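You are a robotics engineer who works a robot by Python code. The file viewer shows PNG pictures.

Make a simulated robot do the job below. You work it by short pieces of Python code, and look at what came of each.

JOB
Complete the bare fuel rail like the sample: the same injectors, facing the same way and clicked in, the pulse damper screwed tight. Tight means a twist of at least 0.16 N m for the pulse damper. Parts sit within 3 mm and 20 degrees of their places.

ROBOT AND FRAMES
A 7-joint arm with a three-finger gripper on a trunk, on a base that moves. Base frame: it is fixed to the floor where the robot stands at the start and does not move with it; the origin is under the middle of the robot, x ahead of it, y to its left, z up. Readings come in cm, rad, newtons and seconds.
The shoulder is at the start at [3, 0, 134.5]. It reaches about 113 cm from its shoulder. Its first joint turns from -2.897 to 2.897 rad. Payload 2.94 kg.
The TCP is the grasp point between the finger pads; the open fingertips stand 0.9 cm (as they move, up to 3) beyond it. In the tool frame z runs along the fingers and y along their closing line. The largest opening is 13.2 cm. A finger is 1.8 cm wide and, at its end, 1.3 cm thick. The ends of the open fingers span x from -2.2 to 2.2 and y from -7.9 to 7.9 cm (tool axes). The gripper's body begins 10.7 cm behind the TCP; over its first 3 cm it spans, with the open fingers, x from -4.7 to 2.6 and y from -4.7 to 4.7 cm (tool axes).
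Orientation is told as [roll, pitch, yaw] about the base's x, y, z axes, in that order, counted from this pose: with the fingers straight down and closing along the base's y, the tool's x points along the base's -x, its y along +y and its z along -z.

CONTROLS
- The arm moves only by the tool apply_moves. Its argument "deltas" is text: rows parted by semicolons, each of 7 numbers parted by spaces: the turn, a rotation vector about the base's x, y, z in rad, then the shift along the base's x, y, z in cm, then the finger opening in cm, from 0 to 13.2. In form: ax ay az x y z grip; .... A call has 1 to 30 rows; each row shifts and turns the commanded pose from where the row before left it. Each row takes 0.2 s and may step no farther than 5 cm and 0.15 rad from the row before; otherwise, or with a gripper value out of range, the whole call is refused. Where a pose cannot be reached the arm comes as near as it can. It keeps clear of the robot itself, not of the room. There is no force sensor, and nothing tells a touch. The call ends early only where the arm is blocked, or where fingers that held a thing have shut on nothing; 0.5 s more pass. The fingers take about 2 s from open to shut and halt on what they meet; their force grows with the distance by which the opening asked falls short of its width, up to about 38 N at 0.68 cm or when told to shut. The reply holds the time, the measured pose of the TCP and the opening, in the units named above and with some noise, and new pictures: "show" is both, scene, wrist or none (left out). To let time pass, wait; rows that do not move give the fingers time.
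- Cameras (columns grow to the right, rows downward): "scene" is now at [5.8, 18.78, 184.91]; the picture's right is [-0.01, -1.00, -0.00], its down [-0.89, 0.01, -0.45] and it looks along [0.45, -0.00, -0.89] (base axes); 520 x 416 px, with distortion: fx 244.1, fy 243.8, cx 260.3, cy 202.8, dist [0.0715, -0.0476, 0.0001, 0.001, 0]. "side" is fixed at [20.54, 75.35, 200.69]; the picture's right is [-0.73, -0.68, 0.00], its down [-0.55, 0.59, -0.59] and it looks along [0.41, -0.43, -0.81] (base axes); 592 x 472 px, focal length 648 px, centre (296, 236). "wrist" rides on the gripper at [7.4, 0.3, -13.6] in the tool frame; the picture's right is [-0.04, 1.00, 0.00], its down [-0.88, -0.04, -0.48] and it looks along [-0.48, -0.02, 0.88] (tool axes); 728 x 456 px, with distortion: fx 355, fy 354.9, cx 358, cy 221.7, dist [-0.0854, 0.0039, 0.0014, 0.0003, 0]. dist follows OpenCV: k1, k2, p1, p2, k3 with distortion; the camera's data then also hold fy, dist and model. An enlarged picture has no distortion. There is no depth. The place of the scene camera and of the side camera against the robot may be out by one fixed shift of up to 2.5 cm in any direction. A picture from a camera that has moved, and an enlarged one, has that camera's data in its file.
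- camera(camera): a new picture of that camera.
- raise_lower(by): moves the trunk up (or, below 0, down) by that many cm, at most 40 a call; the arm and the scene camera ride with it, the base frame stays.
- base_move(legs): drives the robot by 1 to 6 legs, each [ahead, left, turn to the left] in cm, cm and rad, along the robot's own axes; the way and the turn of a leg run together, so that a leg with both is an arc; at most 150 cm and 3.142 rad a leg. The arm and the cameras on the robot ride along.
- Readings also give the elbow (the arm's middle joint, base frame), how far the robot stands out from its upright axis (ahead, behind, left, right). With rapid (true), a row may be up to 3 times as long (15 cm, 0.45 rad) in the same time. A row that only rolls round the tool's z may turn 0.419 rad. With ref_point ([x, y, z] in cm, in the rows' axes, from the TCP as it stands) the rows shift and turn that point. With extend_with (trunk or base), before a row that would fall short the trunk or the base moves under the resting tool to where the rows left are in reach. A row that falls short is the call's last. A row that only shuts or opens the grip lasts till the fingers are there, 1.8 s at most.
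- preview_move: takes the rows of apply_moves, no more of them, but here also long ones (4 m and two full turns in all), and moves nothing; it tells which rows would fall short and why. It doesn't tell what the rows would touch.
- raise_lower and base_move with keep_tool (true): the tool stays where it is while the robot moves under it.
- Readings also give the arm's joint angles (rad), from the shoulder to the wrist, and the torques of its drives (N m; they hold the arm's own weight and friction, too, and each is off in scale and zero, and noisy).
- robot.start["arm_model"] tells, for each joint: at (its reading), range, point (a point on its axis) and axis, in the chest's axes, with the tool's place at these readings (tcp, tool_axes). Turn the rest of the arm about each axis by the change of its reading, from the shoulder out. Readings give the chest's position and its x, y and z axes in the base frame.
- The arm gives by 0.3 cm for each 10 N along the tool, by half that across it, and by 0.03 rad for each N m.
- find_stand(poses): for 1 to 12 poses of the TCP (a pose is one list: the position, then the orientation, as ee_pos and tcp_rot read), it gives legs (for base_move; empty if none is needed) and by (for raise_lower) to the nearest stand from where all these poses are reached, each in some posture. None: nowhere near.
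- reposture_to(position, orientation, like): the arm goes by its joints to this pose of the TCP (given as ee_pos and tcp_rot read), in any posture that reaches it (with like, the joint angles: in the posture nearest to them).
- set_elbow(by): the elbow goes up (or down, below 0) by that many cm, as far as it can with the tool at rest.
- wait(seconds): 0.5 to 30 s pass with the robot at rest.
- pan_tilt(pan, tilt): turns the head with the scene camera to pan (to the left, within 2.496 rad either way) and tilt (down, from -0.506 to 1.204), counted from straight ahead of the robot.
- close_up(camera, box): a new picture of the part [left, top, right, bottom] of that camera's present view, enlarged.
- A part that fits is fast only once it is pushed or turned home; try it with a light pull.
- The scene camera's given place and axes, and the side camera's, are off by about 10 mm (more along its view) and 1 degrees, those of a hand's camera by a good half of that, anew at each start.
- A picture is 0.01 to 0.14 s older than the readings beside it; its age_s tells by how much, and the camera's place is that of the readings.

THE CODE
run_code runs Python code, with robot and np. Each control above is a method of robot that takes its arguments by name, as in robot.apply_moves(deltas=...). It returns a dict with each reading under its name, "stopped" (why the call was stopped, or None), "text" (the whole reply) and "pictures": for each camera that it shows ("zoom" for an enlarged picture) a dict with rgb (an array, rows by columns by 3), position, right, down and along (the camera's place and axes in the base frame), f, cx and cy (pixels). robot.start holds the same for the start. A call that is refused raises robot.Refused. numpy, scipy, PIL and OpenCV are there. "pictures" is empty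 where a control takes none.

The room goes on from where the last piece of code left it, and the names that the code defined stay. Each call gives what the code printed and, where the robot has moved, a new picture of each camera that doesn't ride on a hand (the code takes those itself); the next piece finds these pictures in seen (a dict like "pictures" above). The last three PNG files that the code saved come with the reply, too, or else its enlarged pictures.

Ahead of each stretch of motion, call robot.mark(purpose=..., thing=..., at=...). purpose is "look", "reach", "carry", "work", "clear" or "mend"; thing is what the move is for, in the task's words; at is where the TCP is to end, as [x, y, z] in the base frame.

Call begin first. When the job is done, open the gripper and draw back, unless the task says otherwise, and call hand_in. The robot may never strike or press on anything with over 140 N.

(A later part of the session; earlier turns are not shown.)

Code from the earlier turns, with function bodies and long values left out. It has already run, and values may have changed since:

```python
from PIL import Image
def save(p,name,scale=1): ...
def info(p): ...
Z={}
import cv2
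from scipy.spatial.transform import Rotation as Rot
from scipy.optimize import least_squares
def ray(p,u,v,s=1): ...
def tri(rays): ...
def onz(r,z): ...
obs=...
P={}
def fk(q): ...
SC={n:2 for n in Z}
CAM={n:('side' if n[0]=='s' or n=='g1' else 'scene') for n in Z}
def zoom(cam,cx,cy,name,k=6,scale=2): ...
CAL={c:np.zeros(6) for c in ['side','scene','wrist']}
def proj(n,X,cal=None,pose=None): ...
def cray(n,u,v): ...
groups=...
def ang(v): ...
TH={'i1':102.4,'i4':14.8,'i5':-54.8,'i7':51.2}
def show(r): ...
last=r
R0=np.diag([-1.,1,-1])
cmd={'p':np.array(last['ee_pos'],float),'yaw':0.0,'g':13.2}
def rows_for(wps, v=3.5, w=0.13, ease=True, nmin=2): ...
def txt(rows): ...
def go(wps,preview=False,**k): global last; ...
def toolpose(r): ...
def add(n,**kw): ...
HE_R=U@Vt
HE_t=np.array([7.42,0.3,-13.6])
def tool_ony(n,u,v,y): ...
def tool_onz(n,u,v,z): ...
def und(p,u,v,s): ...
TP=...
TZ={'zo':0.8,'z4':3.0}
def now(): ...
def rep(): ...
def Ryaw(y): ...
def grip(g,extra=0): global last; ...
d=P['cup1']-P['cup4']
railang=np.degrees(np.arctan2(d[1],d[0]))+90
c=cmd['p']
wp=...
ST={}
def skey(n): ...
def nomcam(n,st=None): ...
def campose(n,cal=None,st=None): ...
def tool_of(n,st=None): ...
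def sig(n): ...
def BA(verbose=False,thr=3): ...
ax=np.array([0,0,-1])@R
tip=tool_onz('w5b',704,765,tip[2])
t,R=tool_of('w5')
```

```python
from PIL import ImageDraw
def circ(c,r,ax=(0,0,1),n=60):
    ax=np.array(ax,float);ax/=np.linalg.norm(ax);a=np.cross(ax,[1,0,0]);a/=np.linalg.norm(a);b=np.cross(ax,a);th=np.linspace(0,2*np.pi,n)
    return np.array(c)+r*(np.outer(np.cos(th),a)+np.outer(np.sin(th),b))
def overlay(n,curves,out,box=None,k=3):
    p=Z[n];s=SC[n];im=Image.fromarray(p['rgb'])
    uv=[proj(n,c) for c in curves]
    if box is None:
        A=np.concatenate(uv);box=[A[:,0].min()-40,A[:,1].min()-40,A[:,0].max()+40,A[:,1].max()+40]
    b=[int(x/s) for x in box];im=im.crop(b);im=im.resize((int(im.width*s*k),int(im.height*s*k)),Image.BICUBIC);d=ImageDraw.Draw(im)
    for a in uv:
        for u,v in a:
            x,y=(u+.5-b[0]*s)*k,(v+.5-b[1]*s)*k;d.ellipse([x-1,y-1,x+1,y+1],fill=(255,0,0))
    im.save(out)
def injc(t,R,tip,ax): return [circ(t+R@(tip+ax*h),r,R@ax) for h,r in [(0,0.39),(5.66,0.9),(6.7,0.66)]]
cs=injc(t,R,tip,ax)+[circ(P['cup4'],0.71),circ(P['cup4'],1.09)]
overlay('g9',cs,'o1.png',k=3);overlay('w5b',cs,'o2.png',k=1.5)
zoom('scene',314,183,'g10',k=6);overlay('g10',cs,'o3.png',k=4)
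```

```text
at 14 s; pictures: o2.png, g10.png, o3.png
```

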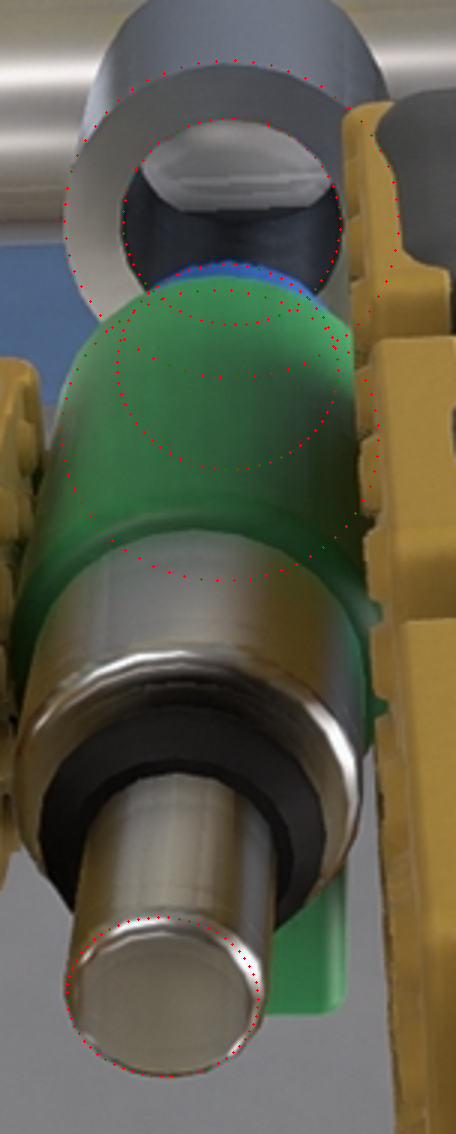

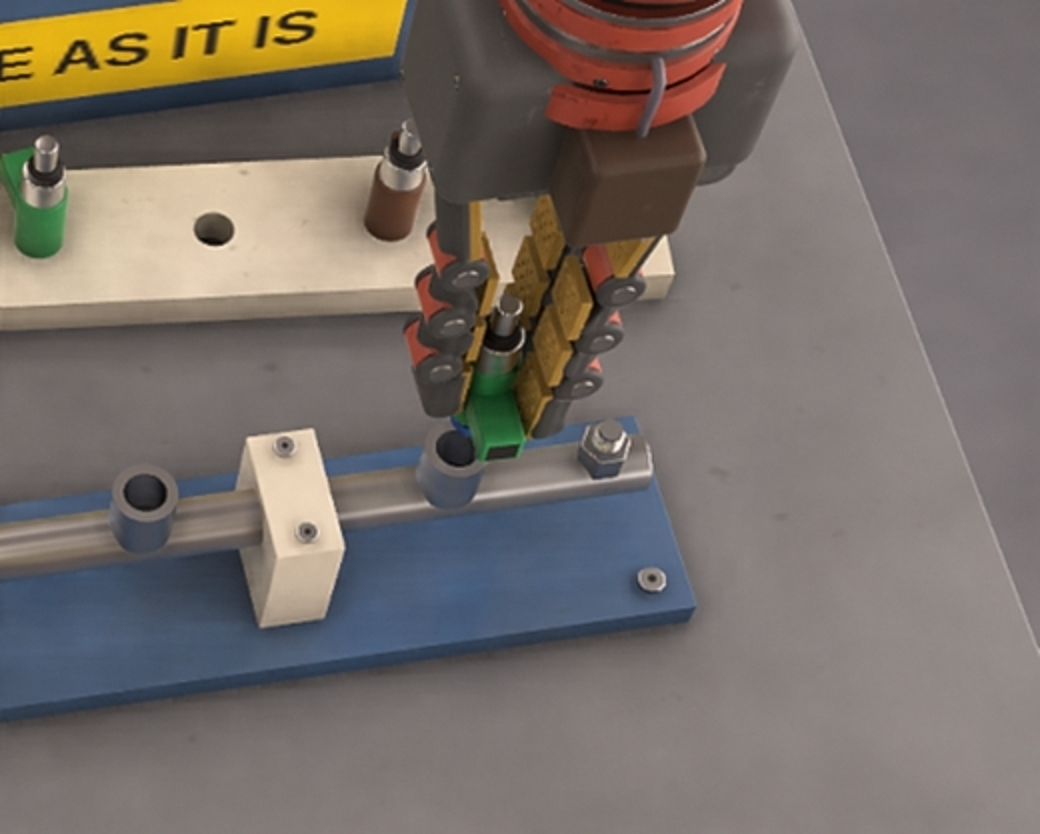

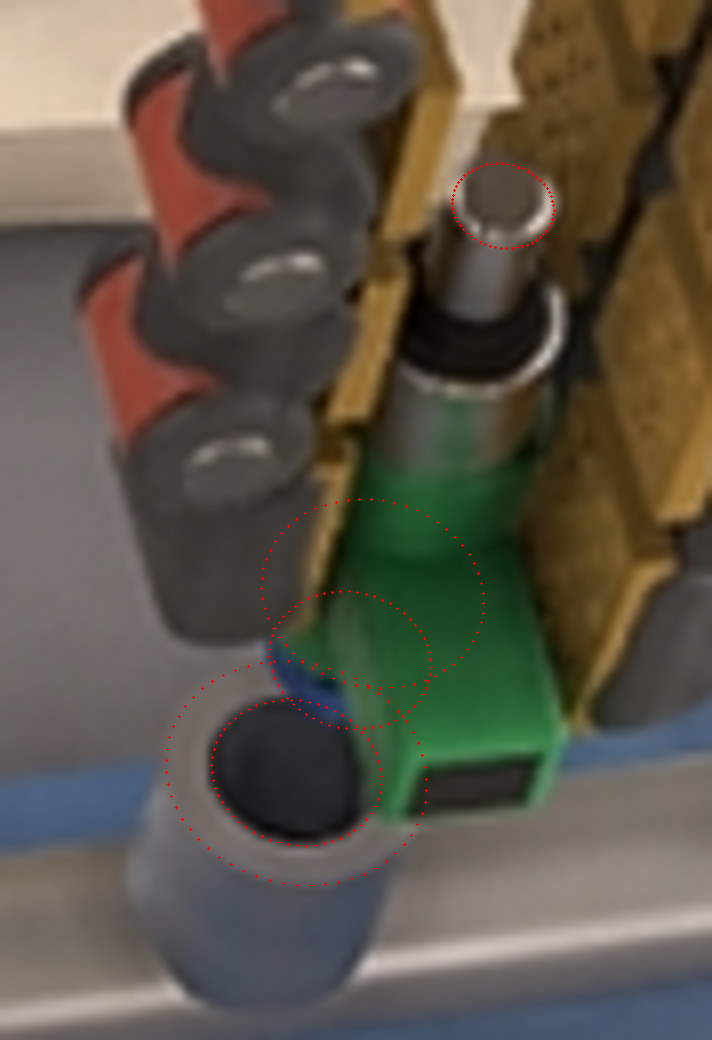

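View /workdir/runs/start0/o1.png

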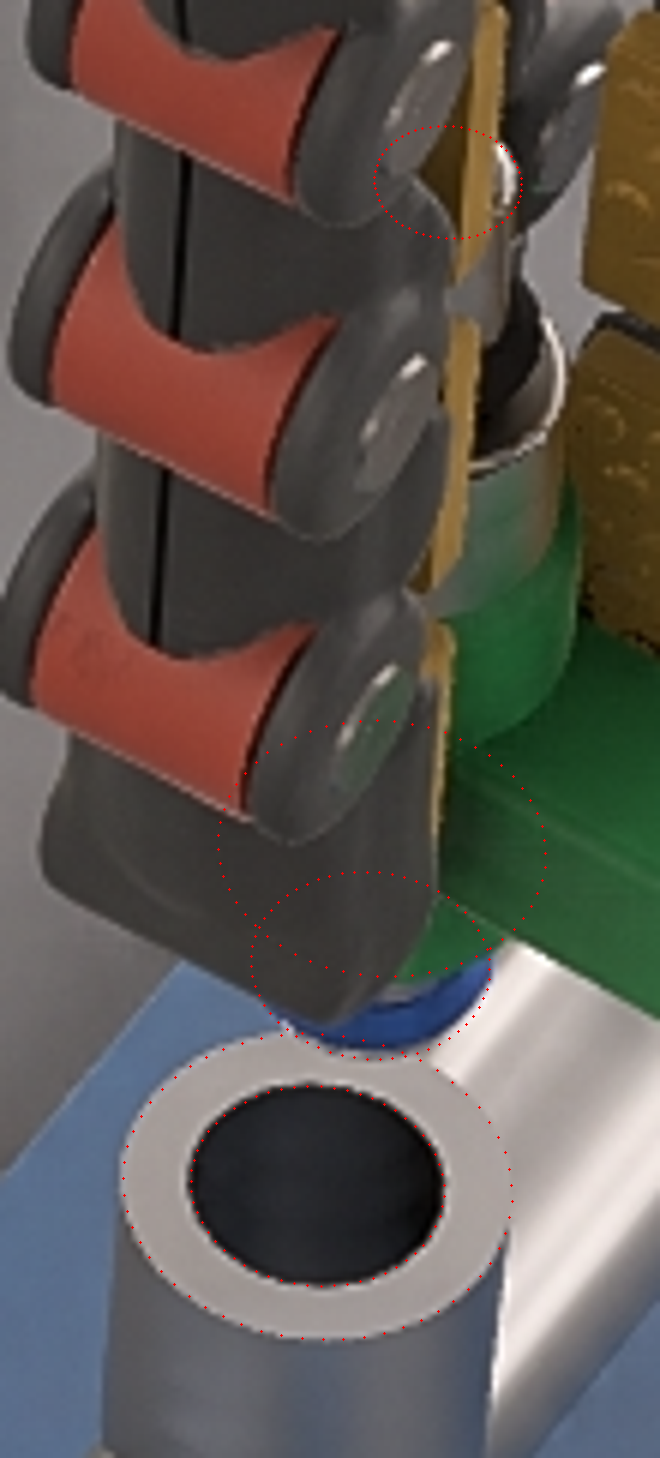

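```python
def wrist_px(X):
    p=Z['_'];CAM['_']='wrist';o,R=campose('_');x=(np.array(X)-o)@R
    if x[2]<=0 or np.hypot(x[0],x[1])/x[2]>1.4: return None
    K=np.array([[p['f'],0,p['cx']],[0,p['fy'],p['cy']],[0,0,1]])
    return cv2.projectPoints(x[None],np.zeros(3),np.zeros(3),K,np.array(p['dist']))[0].ravel()
def grab(cam,cx,cy,name,k):
    W,H={'side':(592,472),'scene':(520,416),'wrist':(728,456)}[cam];w,h=W/k,H/k
    l=min(max(0,cx-w/2),W-w);t=min(max(0,cy-h/2),H-h)
    Z[name]=robot.close_up(camera=cam,box=[l,t,l+w,t+h])['pictures']['zoom'];SC[name]=2;CAM[name]=cam
def findbolt(n,X,rb=0.14):
    p=Z[n];uv=(proj(n,X)+.5)/SC[n]-.5;o,R=campose(n);s=p['f']/((X-o)@R)[2]
    g=cv2.GaussianBlur(p['rgb'].astype(np.float32).mean(2),(0,0),0.8);w=int(0.42*s)+2;u0,v0=int(round(uv[0])),int(round(uv[1]))
    if u0-w<0 or v0-w<0 or u0+w>=g.shape[1] or v0+w>=g.shape[0]: return None
    dog=cv2.GaussianBlur(g,(0,0),rb*s*0.6)-cv2.GaussianBlur(g,(0,0),rb*s*1.0);m=int(0.22*s)
    sub=dog[v0-m:v0+m+1,u0-m:u0+m+1];j,i=np.unravel_index(sub.argmin(),sub.shape);u1,v1=u0-m+i,v0-m+j
    yy,xx=np.mgrid[:g.shape[0],:g.shape[1]];rr=np.hypot(xx-u1,yy-v1)/(rb*s)
    lo=np.median(g[rr<0.6]);hi=np.median(g[(rr>1.5)&(rr<2.0)])
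    if hi-lo<15: return None
    mk=((g<(lo+hi)/2)&(rr<2.0)).astype(np.uint8);_,lab=cv2.connectedComponents(mk);mk=(lab==lab[v1,u1])&(mk>0)
    a=mk.sum()/(np.pi*(rb*s)**2)
    if not 0.45<a<1.5 or (mk&(rr>1.8)).any(): return None
    return (xx[mk].mean()+.5)*SC[n]-.5,(yy[mk].mean()+.5)*SC[n]-.5
NLOC=[0]
def locate(keep=False):
    now();O=[];NLOC[0]+=1
    for k in [k for k in P if k[0]=='b' or k[:2]=='sb']:
        uv=wrist_px(P[k])
        if uv is None or not(8<uv[0]<720 and 8<uv[1]<448): continue
        n=f'L{NLOC[0]}{k}';grab('wrist',uv[0],uv[1],n,4);b=findbolt(n,P[k])
        if b: O.append((k,n,*b))
    key=skey('_')
    def f(e): return np.concatenate([e[:3]/0.0012,e[3:]/0.06]+[(proj(n,P[k],pose=campose(n,st={key:e}))-[u,v])/1.5 for k,n,u,v in O])
    s=least_squares(f,np.zeros(6),loss='soft_l1',x_scale='jac');ST[key]=s.x
    print('locate',s.x[:3]*1000,s.x[3:],[(k,np.round(proj(n,P[k])-[u,v],1).tolist()) for k,n,u,v in O])
    if keep:
        for k,n,u,v in O:
            if np.abs(proj(n,P[k])-[u,v]).max()<8: add(n,**{k:(u,v)})
    t,R=tool_of('_');print('tool',t,R[:,2],'yaw',round(np.degrees(Rot.from_matrix(R@R0).as_euler('xyz')[2]),2),'err',t-cmd['p']);return t,R
t,R=locate()
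sp=t+R@(tip+ax*6.9);print('spigot-cup',sp-P['cup4'])
d=P['cup4']+[0,0,0.3]-sp
robot.mark(purpose='carry',thing='green injector',at=[float(x) for x in cmd['p']+d])
go([(cmd['p']+d,cmd['yaw'],0)],v=1)
t,R=locate();sp=t+R@(tip+ax*6.9);print('spigot-cup',sp-P['cup4'])
zoom('wrist',340,205,'w6b',k=3);zoom('side',340,208,'g11',k=6)
```

```text
locate [-0.184 -0.46   0.   ] [ 0.044 -0.005  0.016] [('b3', [-0.2, 0.7]), ('b4', [0.0, -0.7]), ('b5', [-0.5, 0.6]), ('b6', [0.7, -0.8])]
tool [ 68.785   9.277 102.683] [-0.001 -0.003 -1.   ] yaw -170.75 err [-0.027 -0.086  0.083]
spigot-cup [-0.137 -0.06   1.891]
cmd {'p': array([ 68.949,   9.423, 101.009]), 'yaw': np.float64(-170.59295938024562), 'g': 0}
{'stopped': None, 'time_s': 14.8, 'ee_pos': [68.89, 9.37, 101.27], 'tcp_rot': [0.003, -0.001, -2.98], 'width': 1.78, 'joint angles': [0.009, 0.442, 0.592, 1.611, -0.003, 0.492, 2.974], 'joint torques': [-0.31, -34.21, -20.68, -4.49, 0.32, 0.09, -0.02], 'chest position': [11.7, 9.88, 134.44], 'robot x, y, heading': [11.16, 9.87, -0.001]}
locate [-0.076  0.064  0.115] [-0.022 -0.003  0.031] [('b3', [-0.2, 1.0]), ('b4', [0.2, -0.6]), ('b5', [-0.7, 0.7]), ('b6', [0.7, -0.9])]
tool [ 68.908   9.332 101.144] [-0.    -0.003 -1.   ] yaw -170.66 err [-0.041 -0.091  0.135]
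spigot-cup [-0.011 -0.007  0.351]
at 15 s; pictures: scene, side, w6b.png, g11.png
```

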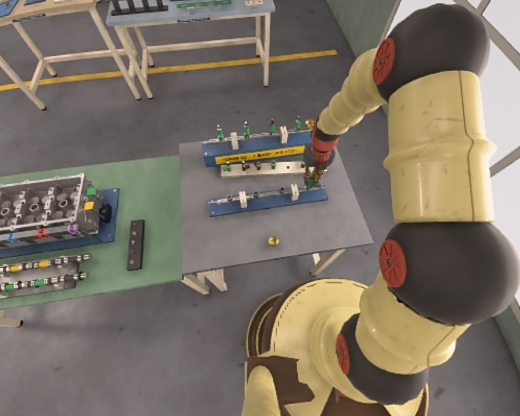

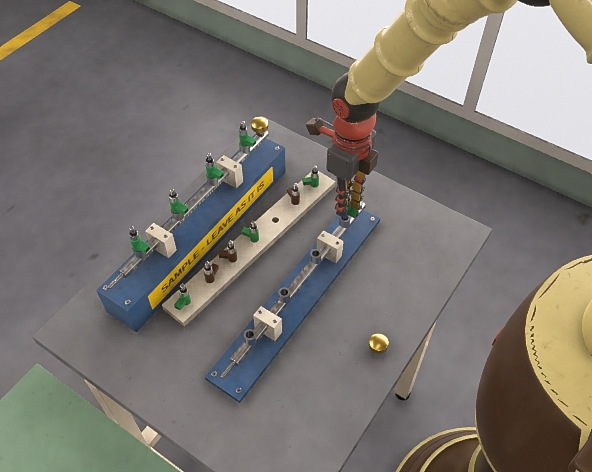

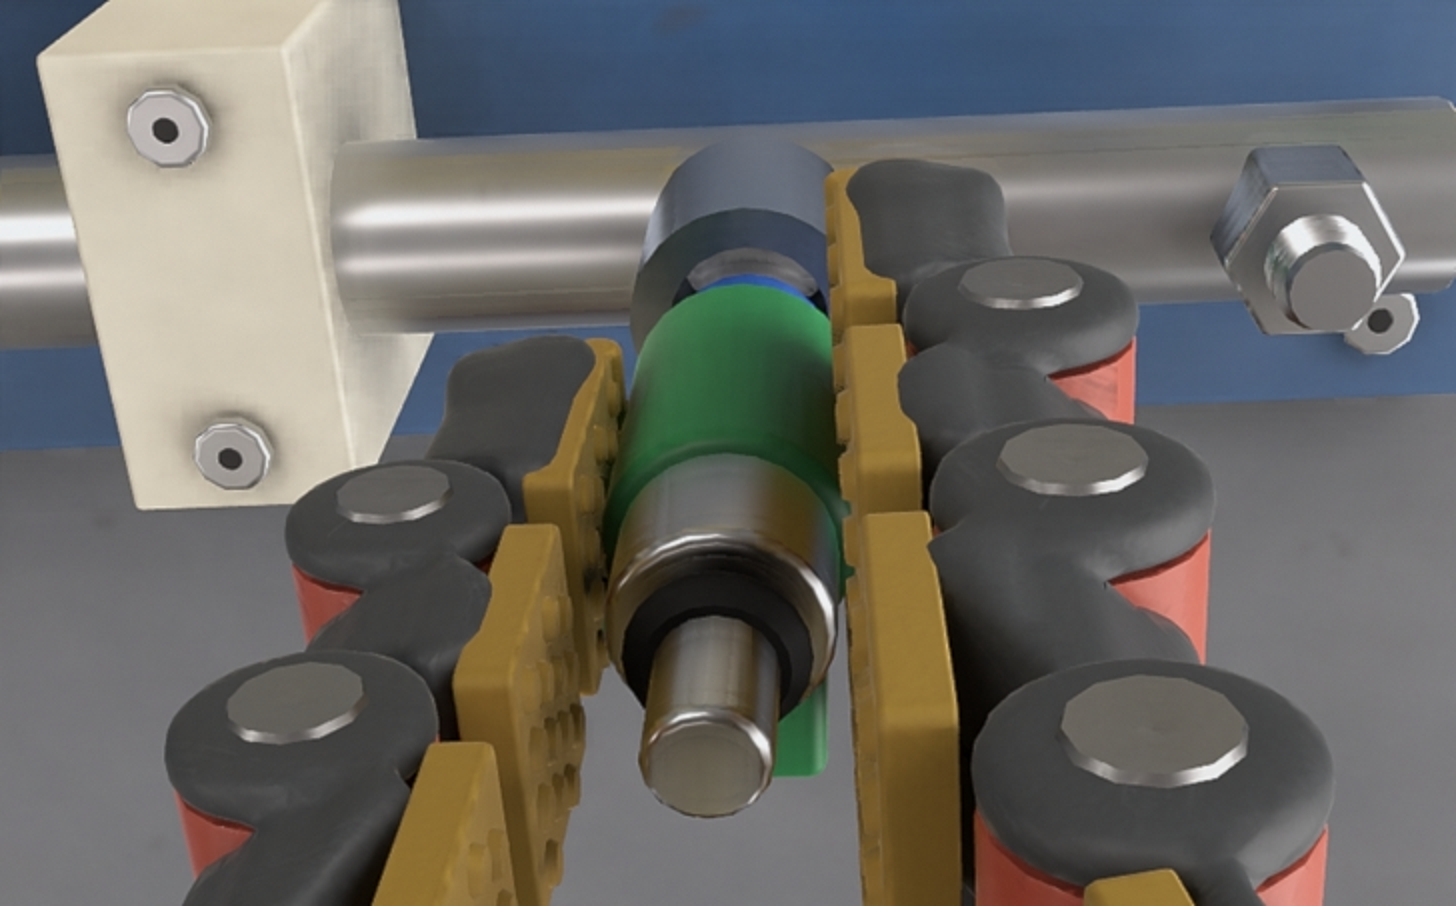

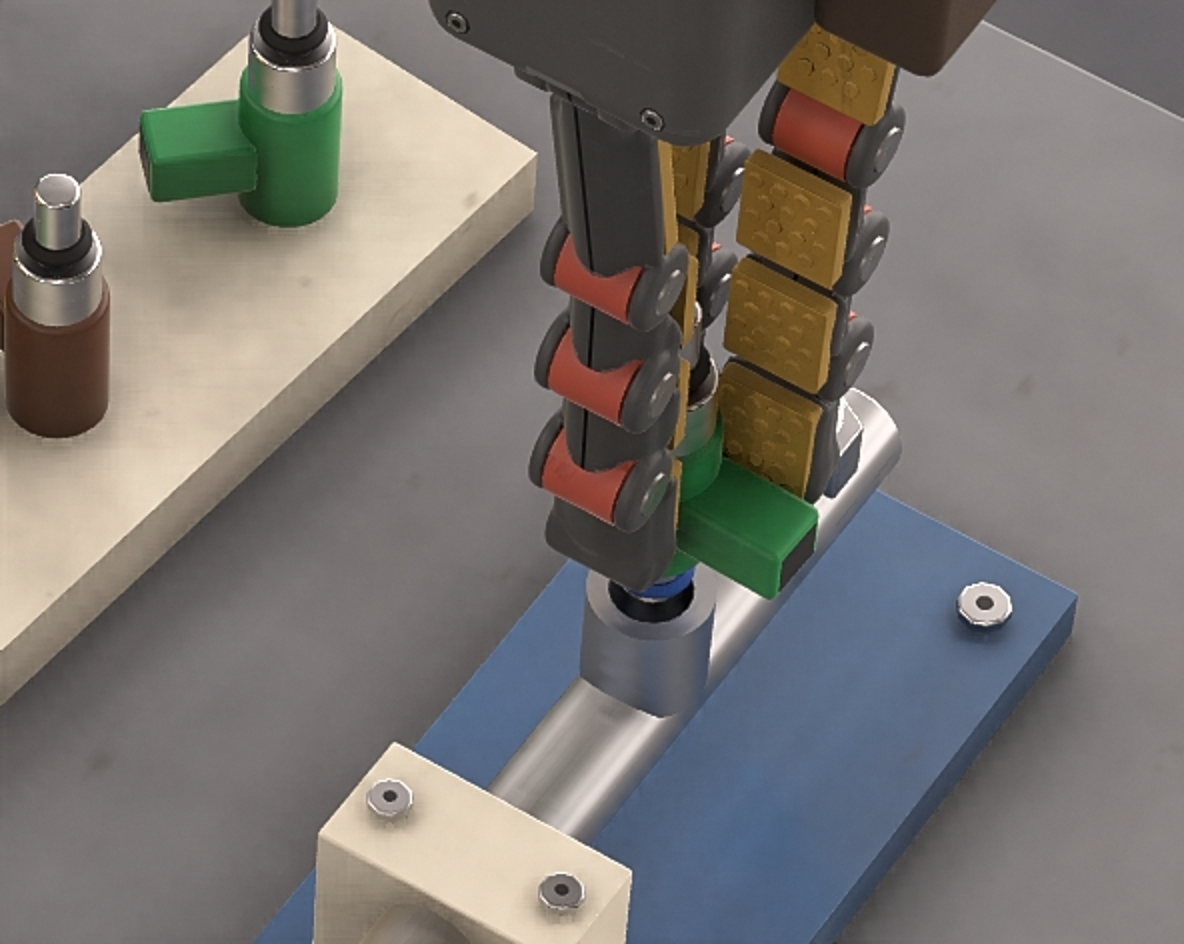

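```python
c=cmd['p'].copy()
robot.mark(purpose='work',thing='green injector',at=[c[0],c[1],99.6])
go([([c[0],c[1],98.73],cmd['yaw'],0)],v=0.45)
t,R=locate();print('tip above cup',t+R@tip-P['cup4'])
zoom('wrist',340,205,'w7b',k=3);zoom('side',340,208,'g12',k=6)
```

```text
cmd {'p': array([68.949,  9.423, 98.73 ]), 'yaw': np.float64(-170.59295938024562), 'g': 0}
{'stopped': None, 'time_s': 16.3, 'ee_pos': [68.88, 9.43, 99.65], 'tcp_rot': [0.001, -0.001, -2.978], 'width': 1.78, 'joint angles': [0.01, 0.478, 0.597, 1.587, 0.002, 0.478, 2.967], 'joint torques': [-0.62, -24.35, -15.44, -3.77, 0.24, -1.11, 0.0], 'chest position': [11.24, 9.98, 134.31], 'robot x, y, heading': [11.16, 9.87, -0.001]}
locate [ 0.141 -0.457  0.474] [-0.01  -0.035  0.008] [('b3', [0.0, 0.6]), ('b4', [0.1, 0.3]), ('b5', [-6.2, -0.9]), ('b6', [3.7, -0.2])]
tool [68.887  9.346 99.587] [-0.001 -0.001 -1.   ] yaw -170.58 err [-0.062 -0.077  0.857]
tip above cup [-0.028  0.058  5.694]
at 16 s; pictures: scene, side, w7b.png, g12.png
```

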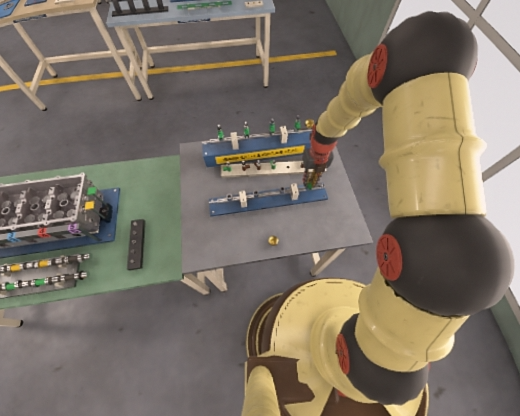

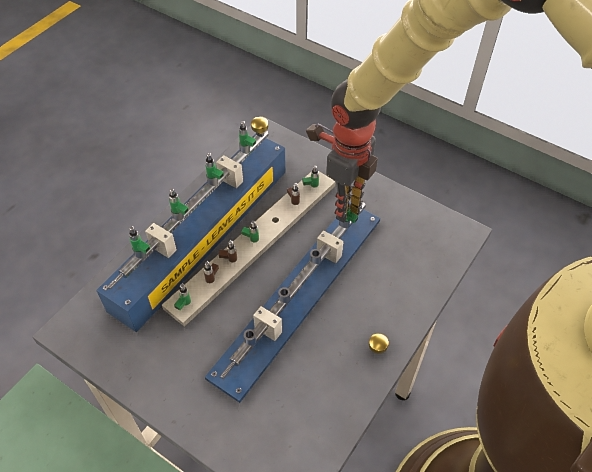

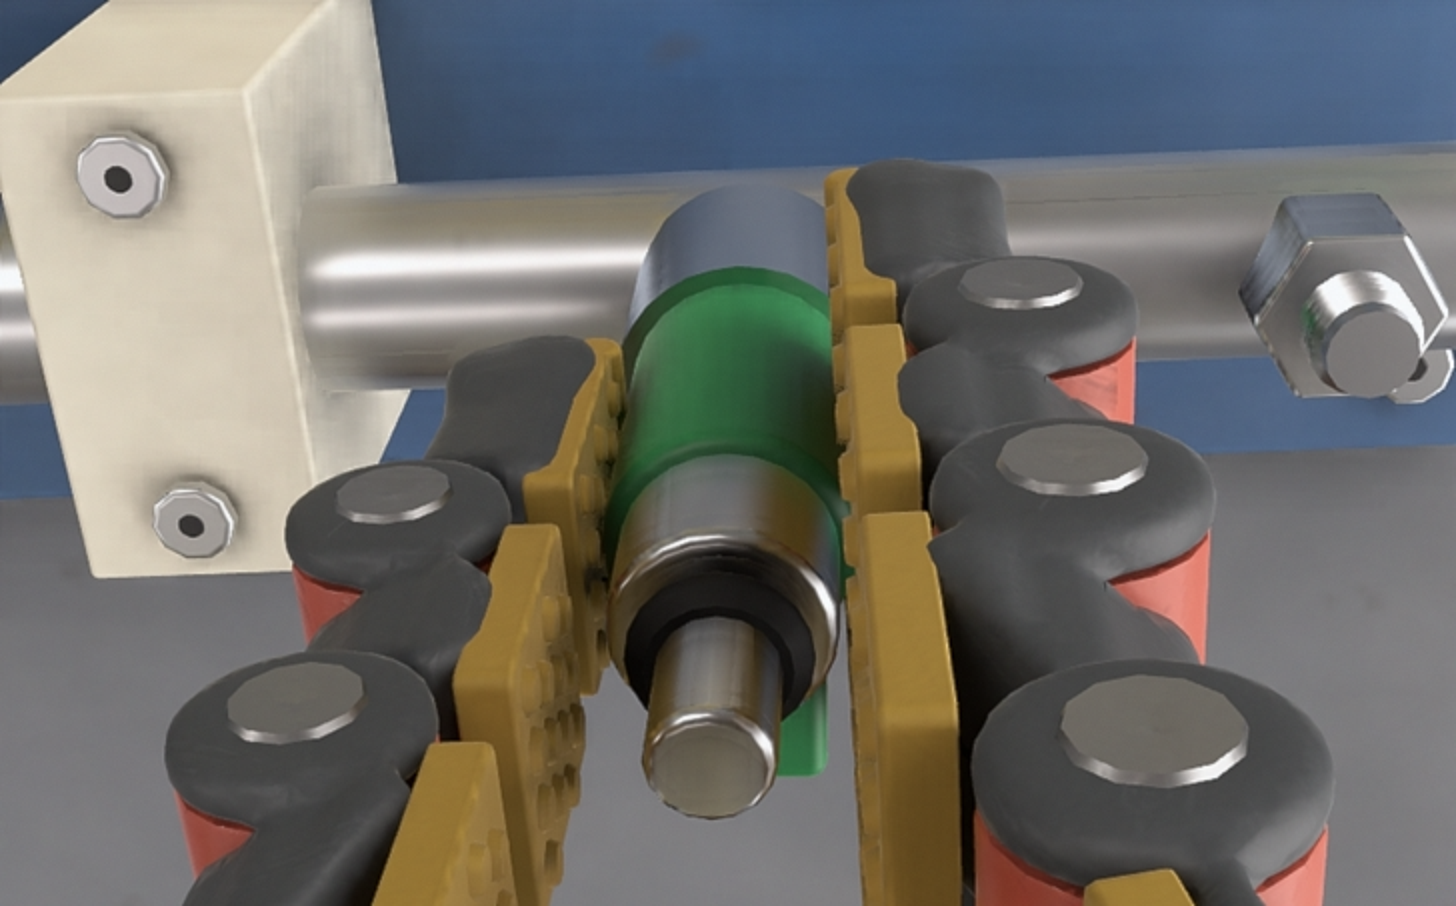

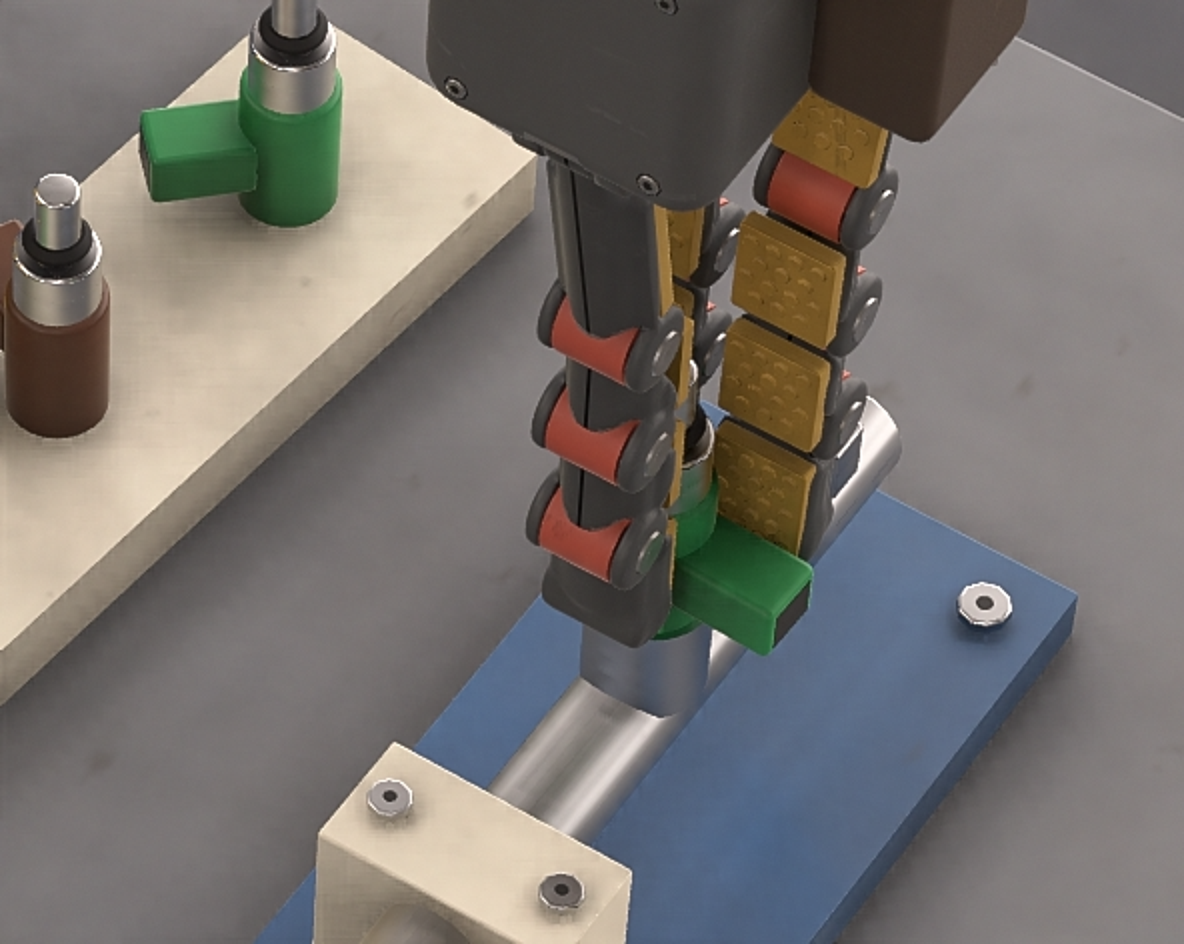

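```python
robot.mark(purpose='work',thing='green injector',at=[c[0],c[1],99.6])
go([([c[0],c[1],99.9],cmd['yaw'],0)],v=0.6)
t,R=locate();print('tip above cup',t+R@tip-P['cup4'])
zoom('wrist',340,205,'w8b',k=3)
```

```text
cmd {'p': array([68.949,  9.423, 99.9  ]), 'yaw': np.float64(-170.59295938024562), 'g': 0}
{'stopped': None, 'time_s': 17.1, 'ee_pos': [68.88, 9.43, 99.65], 'tcp_rot': [0.001, -0.001, -2.978], 'width': 1.78, 'joint angles': [0.01, 0.466, 0.6, 1.597, 0.0, 0.473, 2.969], 'joint torques': [0.27, -40.22, -24.07, -5.28, 0.34, -0.1, -0.01], 'chest position': [11.69, 9.96, 134.43], 'robot x, y, heading': [11.17, 9.87, -0.001]}
locate [ 0.089 -0.439  0.407] [-0.012 -0.04   0.006] [('b3', [-0.0, 0.6]), ('b4', [0.1, 0.2]), ('b5', [-6.3, -1.0]), ('b6', [4.4, -0.1])]
tool [68.885  9.35  99.581] [-0.002 -0.002 -1.   ] yaw -170.58 err [-0.064 -0.073 -0.319]
tip above cup [-0.029  0.063  5.688]
at 17 s; pictures: scene, side, w8b.png
```

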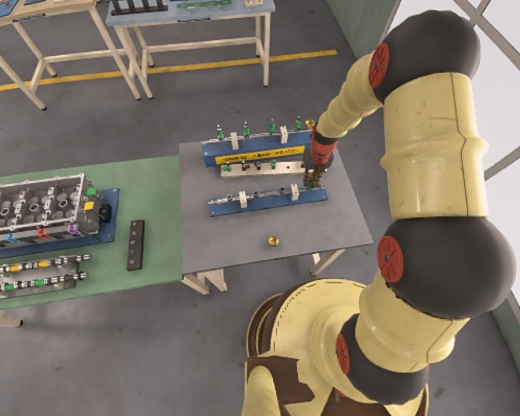

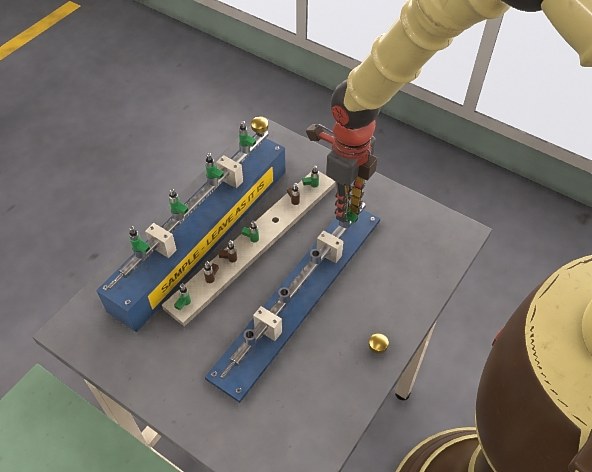

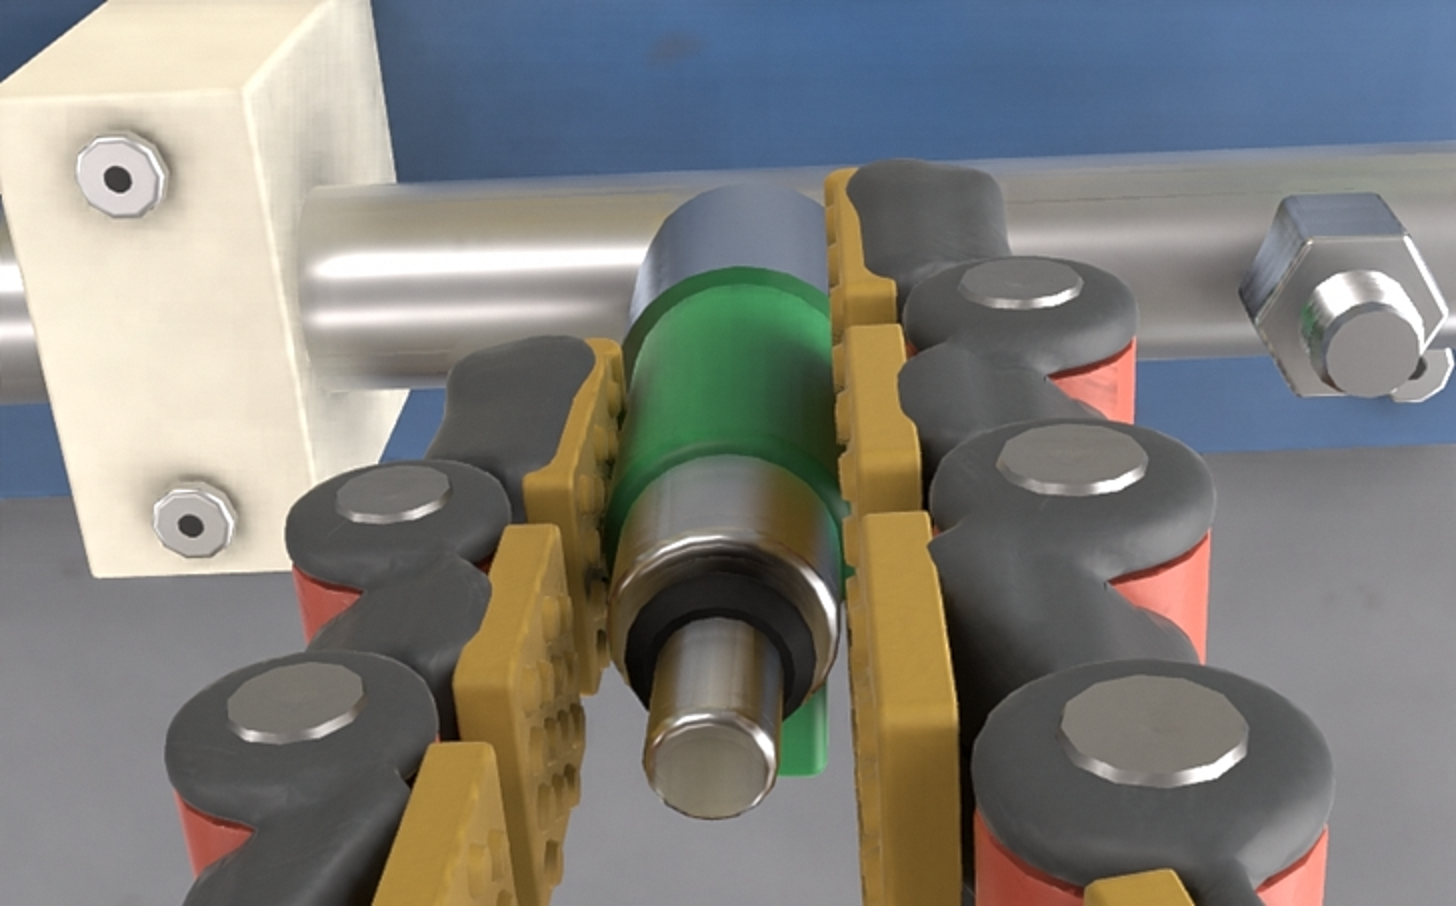

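```python
for k,n,a,b in [('i5','w2b',(686,419),(820,419)),('i4','w3',(943,195),(921,256)),('i4','s4',(106,735),(70,783)),('i7','g6',(717,413),(697,433)),('i7','c2',(741,634),(721,653)),('i7','s4',(803,147),(812,195)),('i1','s3',(160,830),(224,866)),('i1','c1',(345,687),(347,716)),('S1','s1',(586,596),(533,650)),('S4','s2',(845,343),(802,385))]:
    z=P[k][2]-3.8;A=onz(cray(n,*a),z);B=onz(cray(n,*b),z);m=(A+B)/2-P[k]
    print('  ',k,n,round(ang(m),1),round(np.hypot(*m[:2]),2),round(np.linalg.norm(A-B),2),round((ang(A-B)+90)%180,1))
robot.mark(purpose='clear',thing='green injector',at=[c[0],c[1],105.5])
r=robot.apply_moves(deltas='0 0 0 0 0 -0.3 3.6; 0 0 0 0 0 0 3.6; 0 0 0 0 0 0 3.6');show(r);cmd['p']=cmd['p']+[0,0,-0.3];cmd['g']=3.6
```

```text
i5 w2b -56.2 2.62 1.39 122.9
   i4 w3 18.0 2.7 1.36 21.1
   i4 s4 17.4 2.64 1.19 15.0
   i7 g6 53.8 2.54 1.48 47.6
   i7 c2 52.0 2.63 1.26 48.9
   i7 s4 52.1 2.65 1.18 51.4
   i1 s3 103.8 2.64 1.27 102.7
   i1 c1 104.1 2.64 1.41 99.1
   S1 s1 -169.4 2.66 1.18 10.2
   S4 s2 -168.5 2.58 1.21 9.0
{'stopped': None, 'time_s': 18.6, 'ee_pos': [68.88, 9.4, 99.6], 'tcp_rot': [0.003, -0.002, -2.978], 'width': 3.63, 'joint angles': [0.01, 0.469, 0.6, 1.595, -0.002, 0.475, 2.971], 'joint torques': [-0.05, -34.45, -20.17, -3.7, 0.42, 0.02, 0.0], 'chest position': [11.62, 9.94, 134.39], 'robot x, y, heading': [11.16, 9.87, -0.001]}
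at 19 s; pictures: scene, side
```

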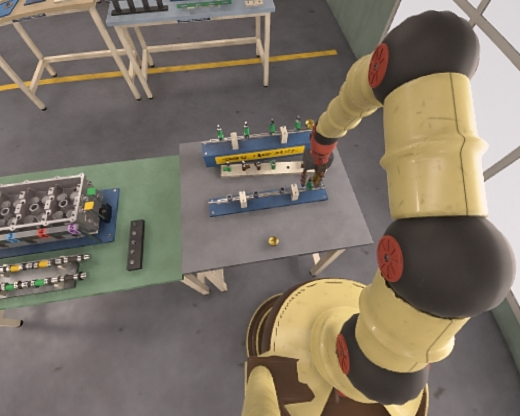

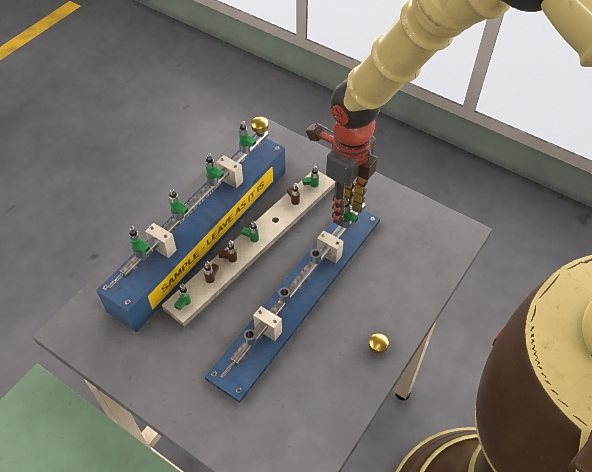

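```python
TH.update(i7=52.0,i4=17.5,i1=103.3)
y=TH['i7']-180;g=P['i7'][:2]-[0.05,-0.08]
wp=[([c[0],c[1],104.5],cmd['yaw'],3.6),([c[0]+2.5,c[1],106],cmd['yaw']+3,3.6),([g[0]-1.5,g[1]+0.7,103],y-3,3.6),([*g,100.5],y,3.6),([*g,93.4],y,3.6)]
go(wp,preview=True,v=2.8)
robot.mark(purpose='reach',thing='green injector',at=[float(x) for x in wp[-1][0]])
go(wp,v=2.8)
t,R=locate();print('i7 in tool',(P['i7']-t)@R)
zoom('wrist',340,205,'w9b',k=3);zoom('side',315,180,'g13',k=3.5);print(proj('w9b',P['i7']))
```

```text
13 every row is in reach
cmd {'p': array([82.777,  3.051, 93.4  ]), 'yaw': -128.0, 'g': 3.6}
{'stopped': None, 'time_s': 22.4, 'ee_pos': [82.95, 2.94, 93.41], 'tcp_rot': [-0.002, -0.002, -2.234], 'width': 3.63, 'joint angles': [0.099, 0.866, 0.452, 1.155, 0.0, 0.663, 2.135], 'joint torques': [-0.61, -44.2, -22.78, -4.98, 0.37, -0.02, 0.13], 'chest position': [11.75, 9.93, 134.33], 'robot x, y, heading': [11.16, 9.87, -0.001]}
locate [0. 0. 0.] [0. 0. 0.] []
tool [82.818  3.164 93.322] [-0.003  0.002 -1.   ] yaw -127.95 err [ 0.04   0.112 -0.078]
i7 in tool [-0.146  0.118 -1.992]
[723.52  790.823]
at 22 s; pictures: scene, side, w9b.png, g13.png
```

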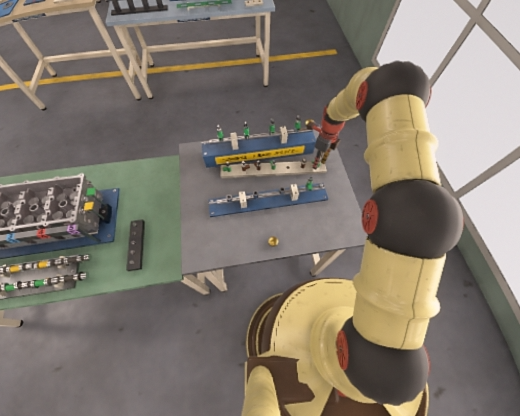

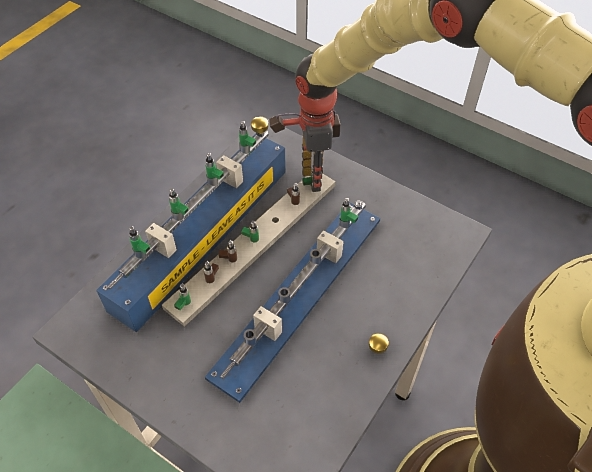

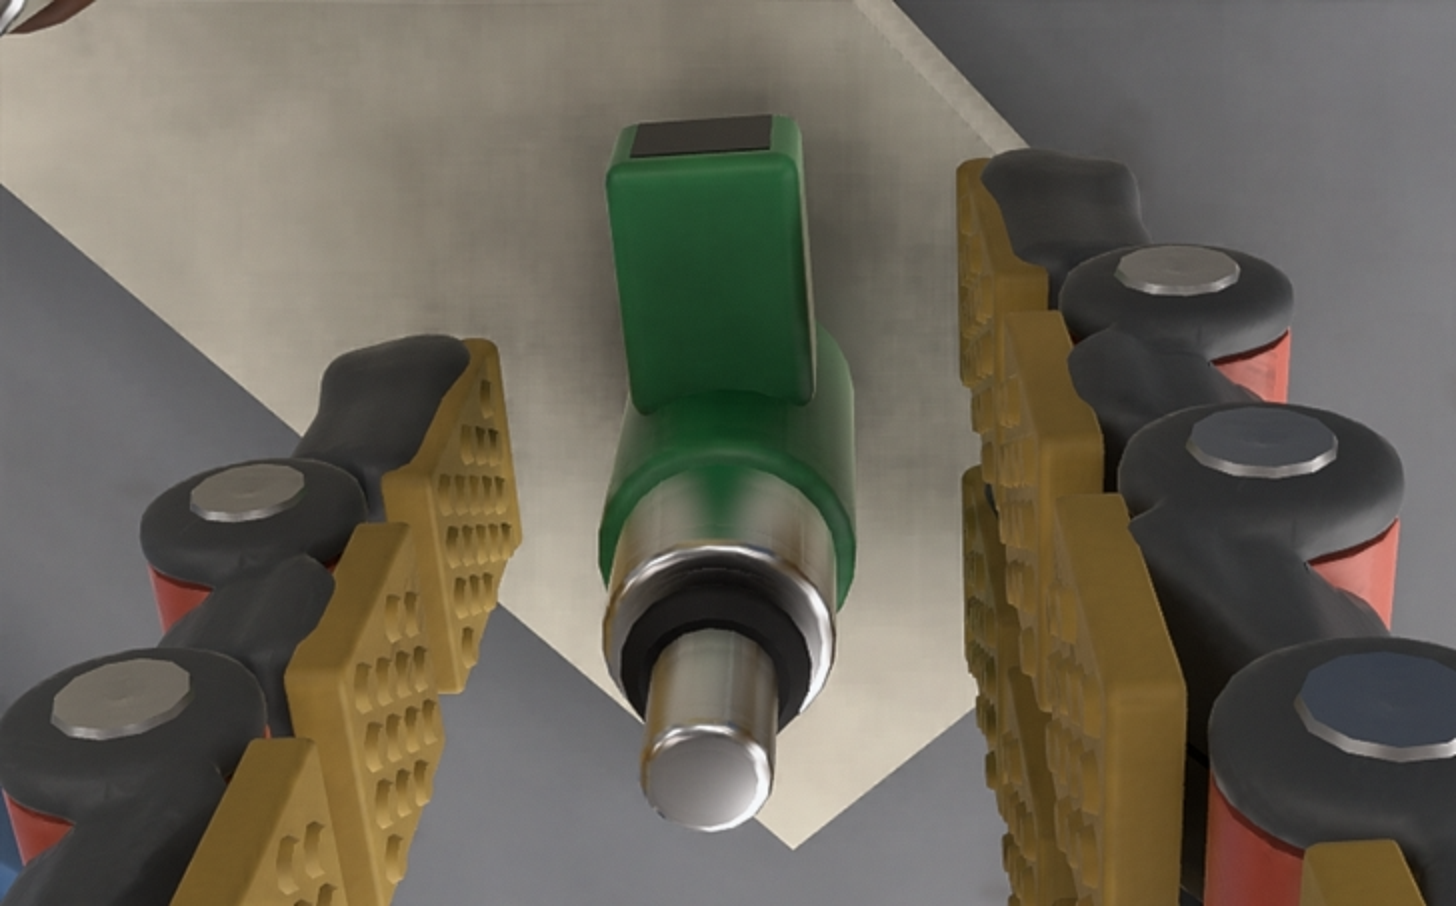

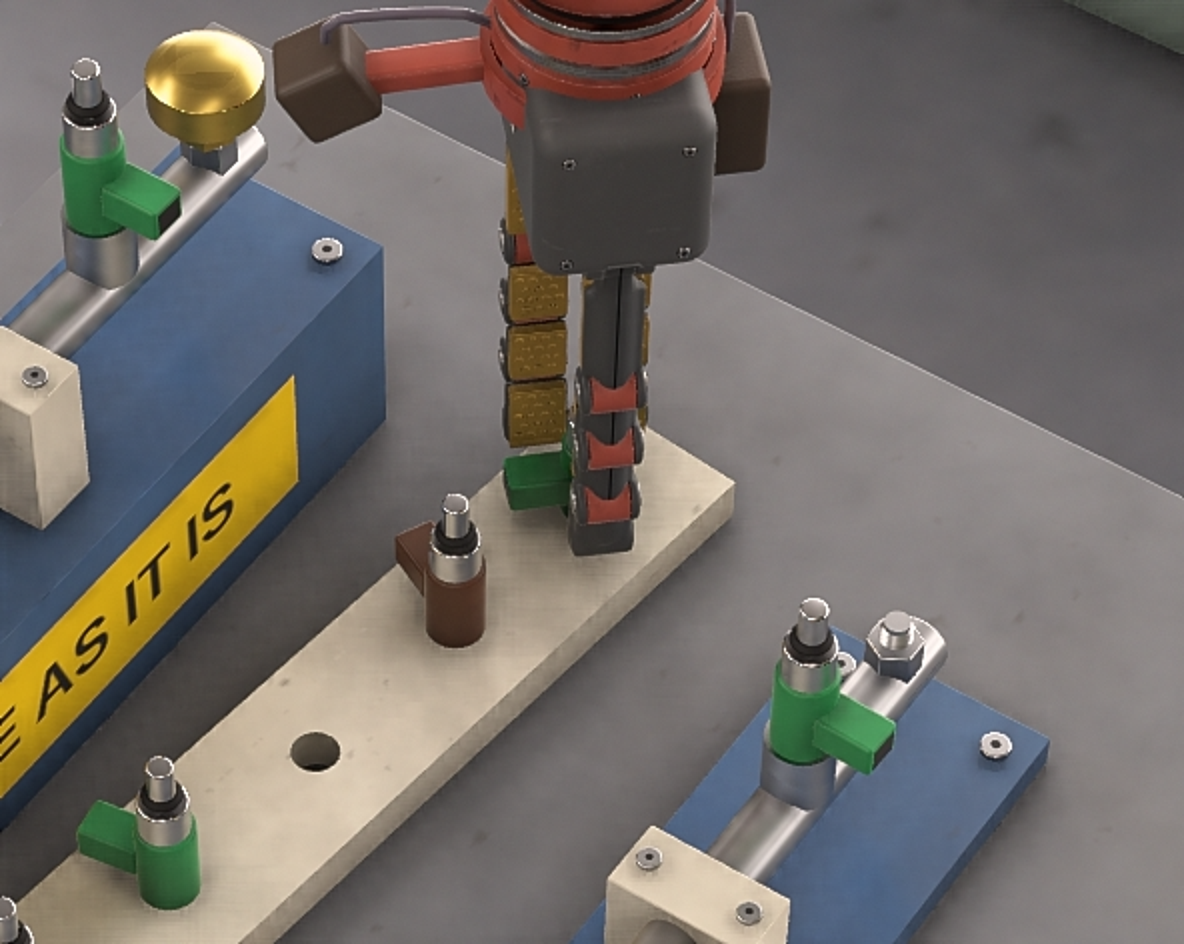

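```python
print(tool_onz('w9b',706,779,-1.93))
r=grip(0)
assert 1.5<r['width']<2.0
grab('wrist',340,205,'w10b',3)
c=cmd['p'].copy();y=cmd['yaw'];Y=railang-180;q=P['cup3'][:2]+[0.0,0.05]
wp=[([c[0],c[1],97],y,0),([c[0],c[1],101],y+3,0),([c[0]-1,c[1]+2,103.5],y+18,0),([76.5,14,104],y+75,0),([q[0]+1.5,q[1]-0.5,103.3],Y-8,0),([*q,102.5],Y,0),([*q,101.3],Y,0)]
robot.mark(purpose='carry',thing='green injector',at=[float(x) for x in wp[-1][0]])
go(wp,v=2.8)
t,R=locate(keep=True)
def px(cam,X):
    p=robot.camera(camera=cam)['pictures'][cam];n='_'+cam;Z[n]=p;CAM[n]=cam;SC[n]=1;return proj(n,np.array(X))
zoom('wrist',340,205,'w11b',k=3);zoom('side',*px('side',P['cup3']+[0,0,3]),'g14');zoom('scene',*px('scene',P['cup3']+[0,0,3]),'g15')
```

```text
[-0.097  0.012 -1.93 ]
{'stopped': None, 'time_s': 23.6, 'ee_pos': [82.96, 2.97, 93.43], 'tcp_rot': [-0.002, -0.002, -2.234], 'width': 1.83, 'joint angles': [0.098, 0.866, 0.452, 1.155, 0.0, 0.665, 2.136], 'joint torques': [0.05, -44.27, -23.34, -4.87, 0.35, 0.16, -0.03], 'chest position': [11.76, 9.93, 134.33], 'robot x, y, heading': [11.16, 9.87, -0.001]}
cmd {'p': array([ 67.155,  19.882, 101.3  ]), 'yaw': np.float64(9.407040619754383), 'g': 0}
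{'stopped': None, 'time_s': 28.7, 'ee_pos': [67.31, 19.92, 101.23], 'tcp_rot': [-0.001, 0.003, 0.165], 'width': 1.83, 'joint angles': [-0.187, 0.417, 0.614, 1.613, 0.0, 0.494, 0.023], 'joint torques': [0.21, -34.05, -20.15, -4.2, 0.4, 0.12, 0.01], 'chest position': [11.73, 10.09, 134.41], 'robot x, y, heading': [11.17, 9.87, -0.001]}
locate [-2.451  0.132  0.331] [-0.047 -0.038  0.044] [('b1', [0.3, -0.1]), ('b2', [-0.2, -0.1]), ('b3', [-0.2, -0.4]), ('b4', [0.5, 0.3]), ('b5', [-0.8, 0.3])]
tool [ 67.263  19.898 101.293] [-0.004 -0.005 -1.   ] yaw 9.42 err [ 0.108  0.016 -0.007]
at 29 s; pictures: scene, side, w11b.png, g14.png, g15.png
```

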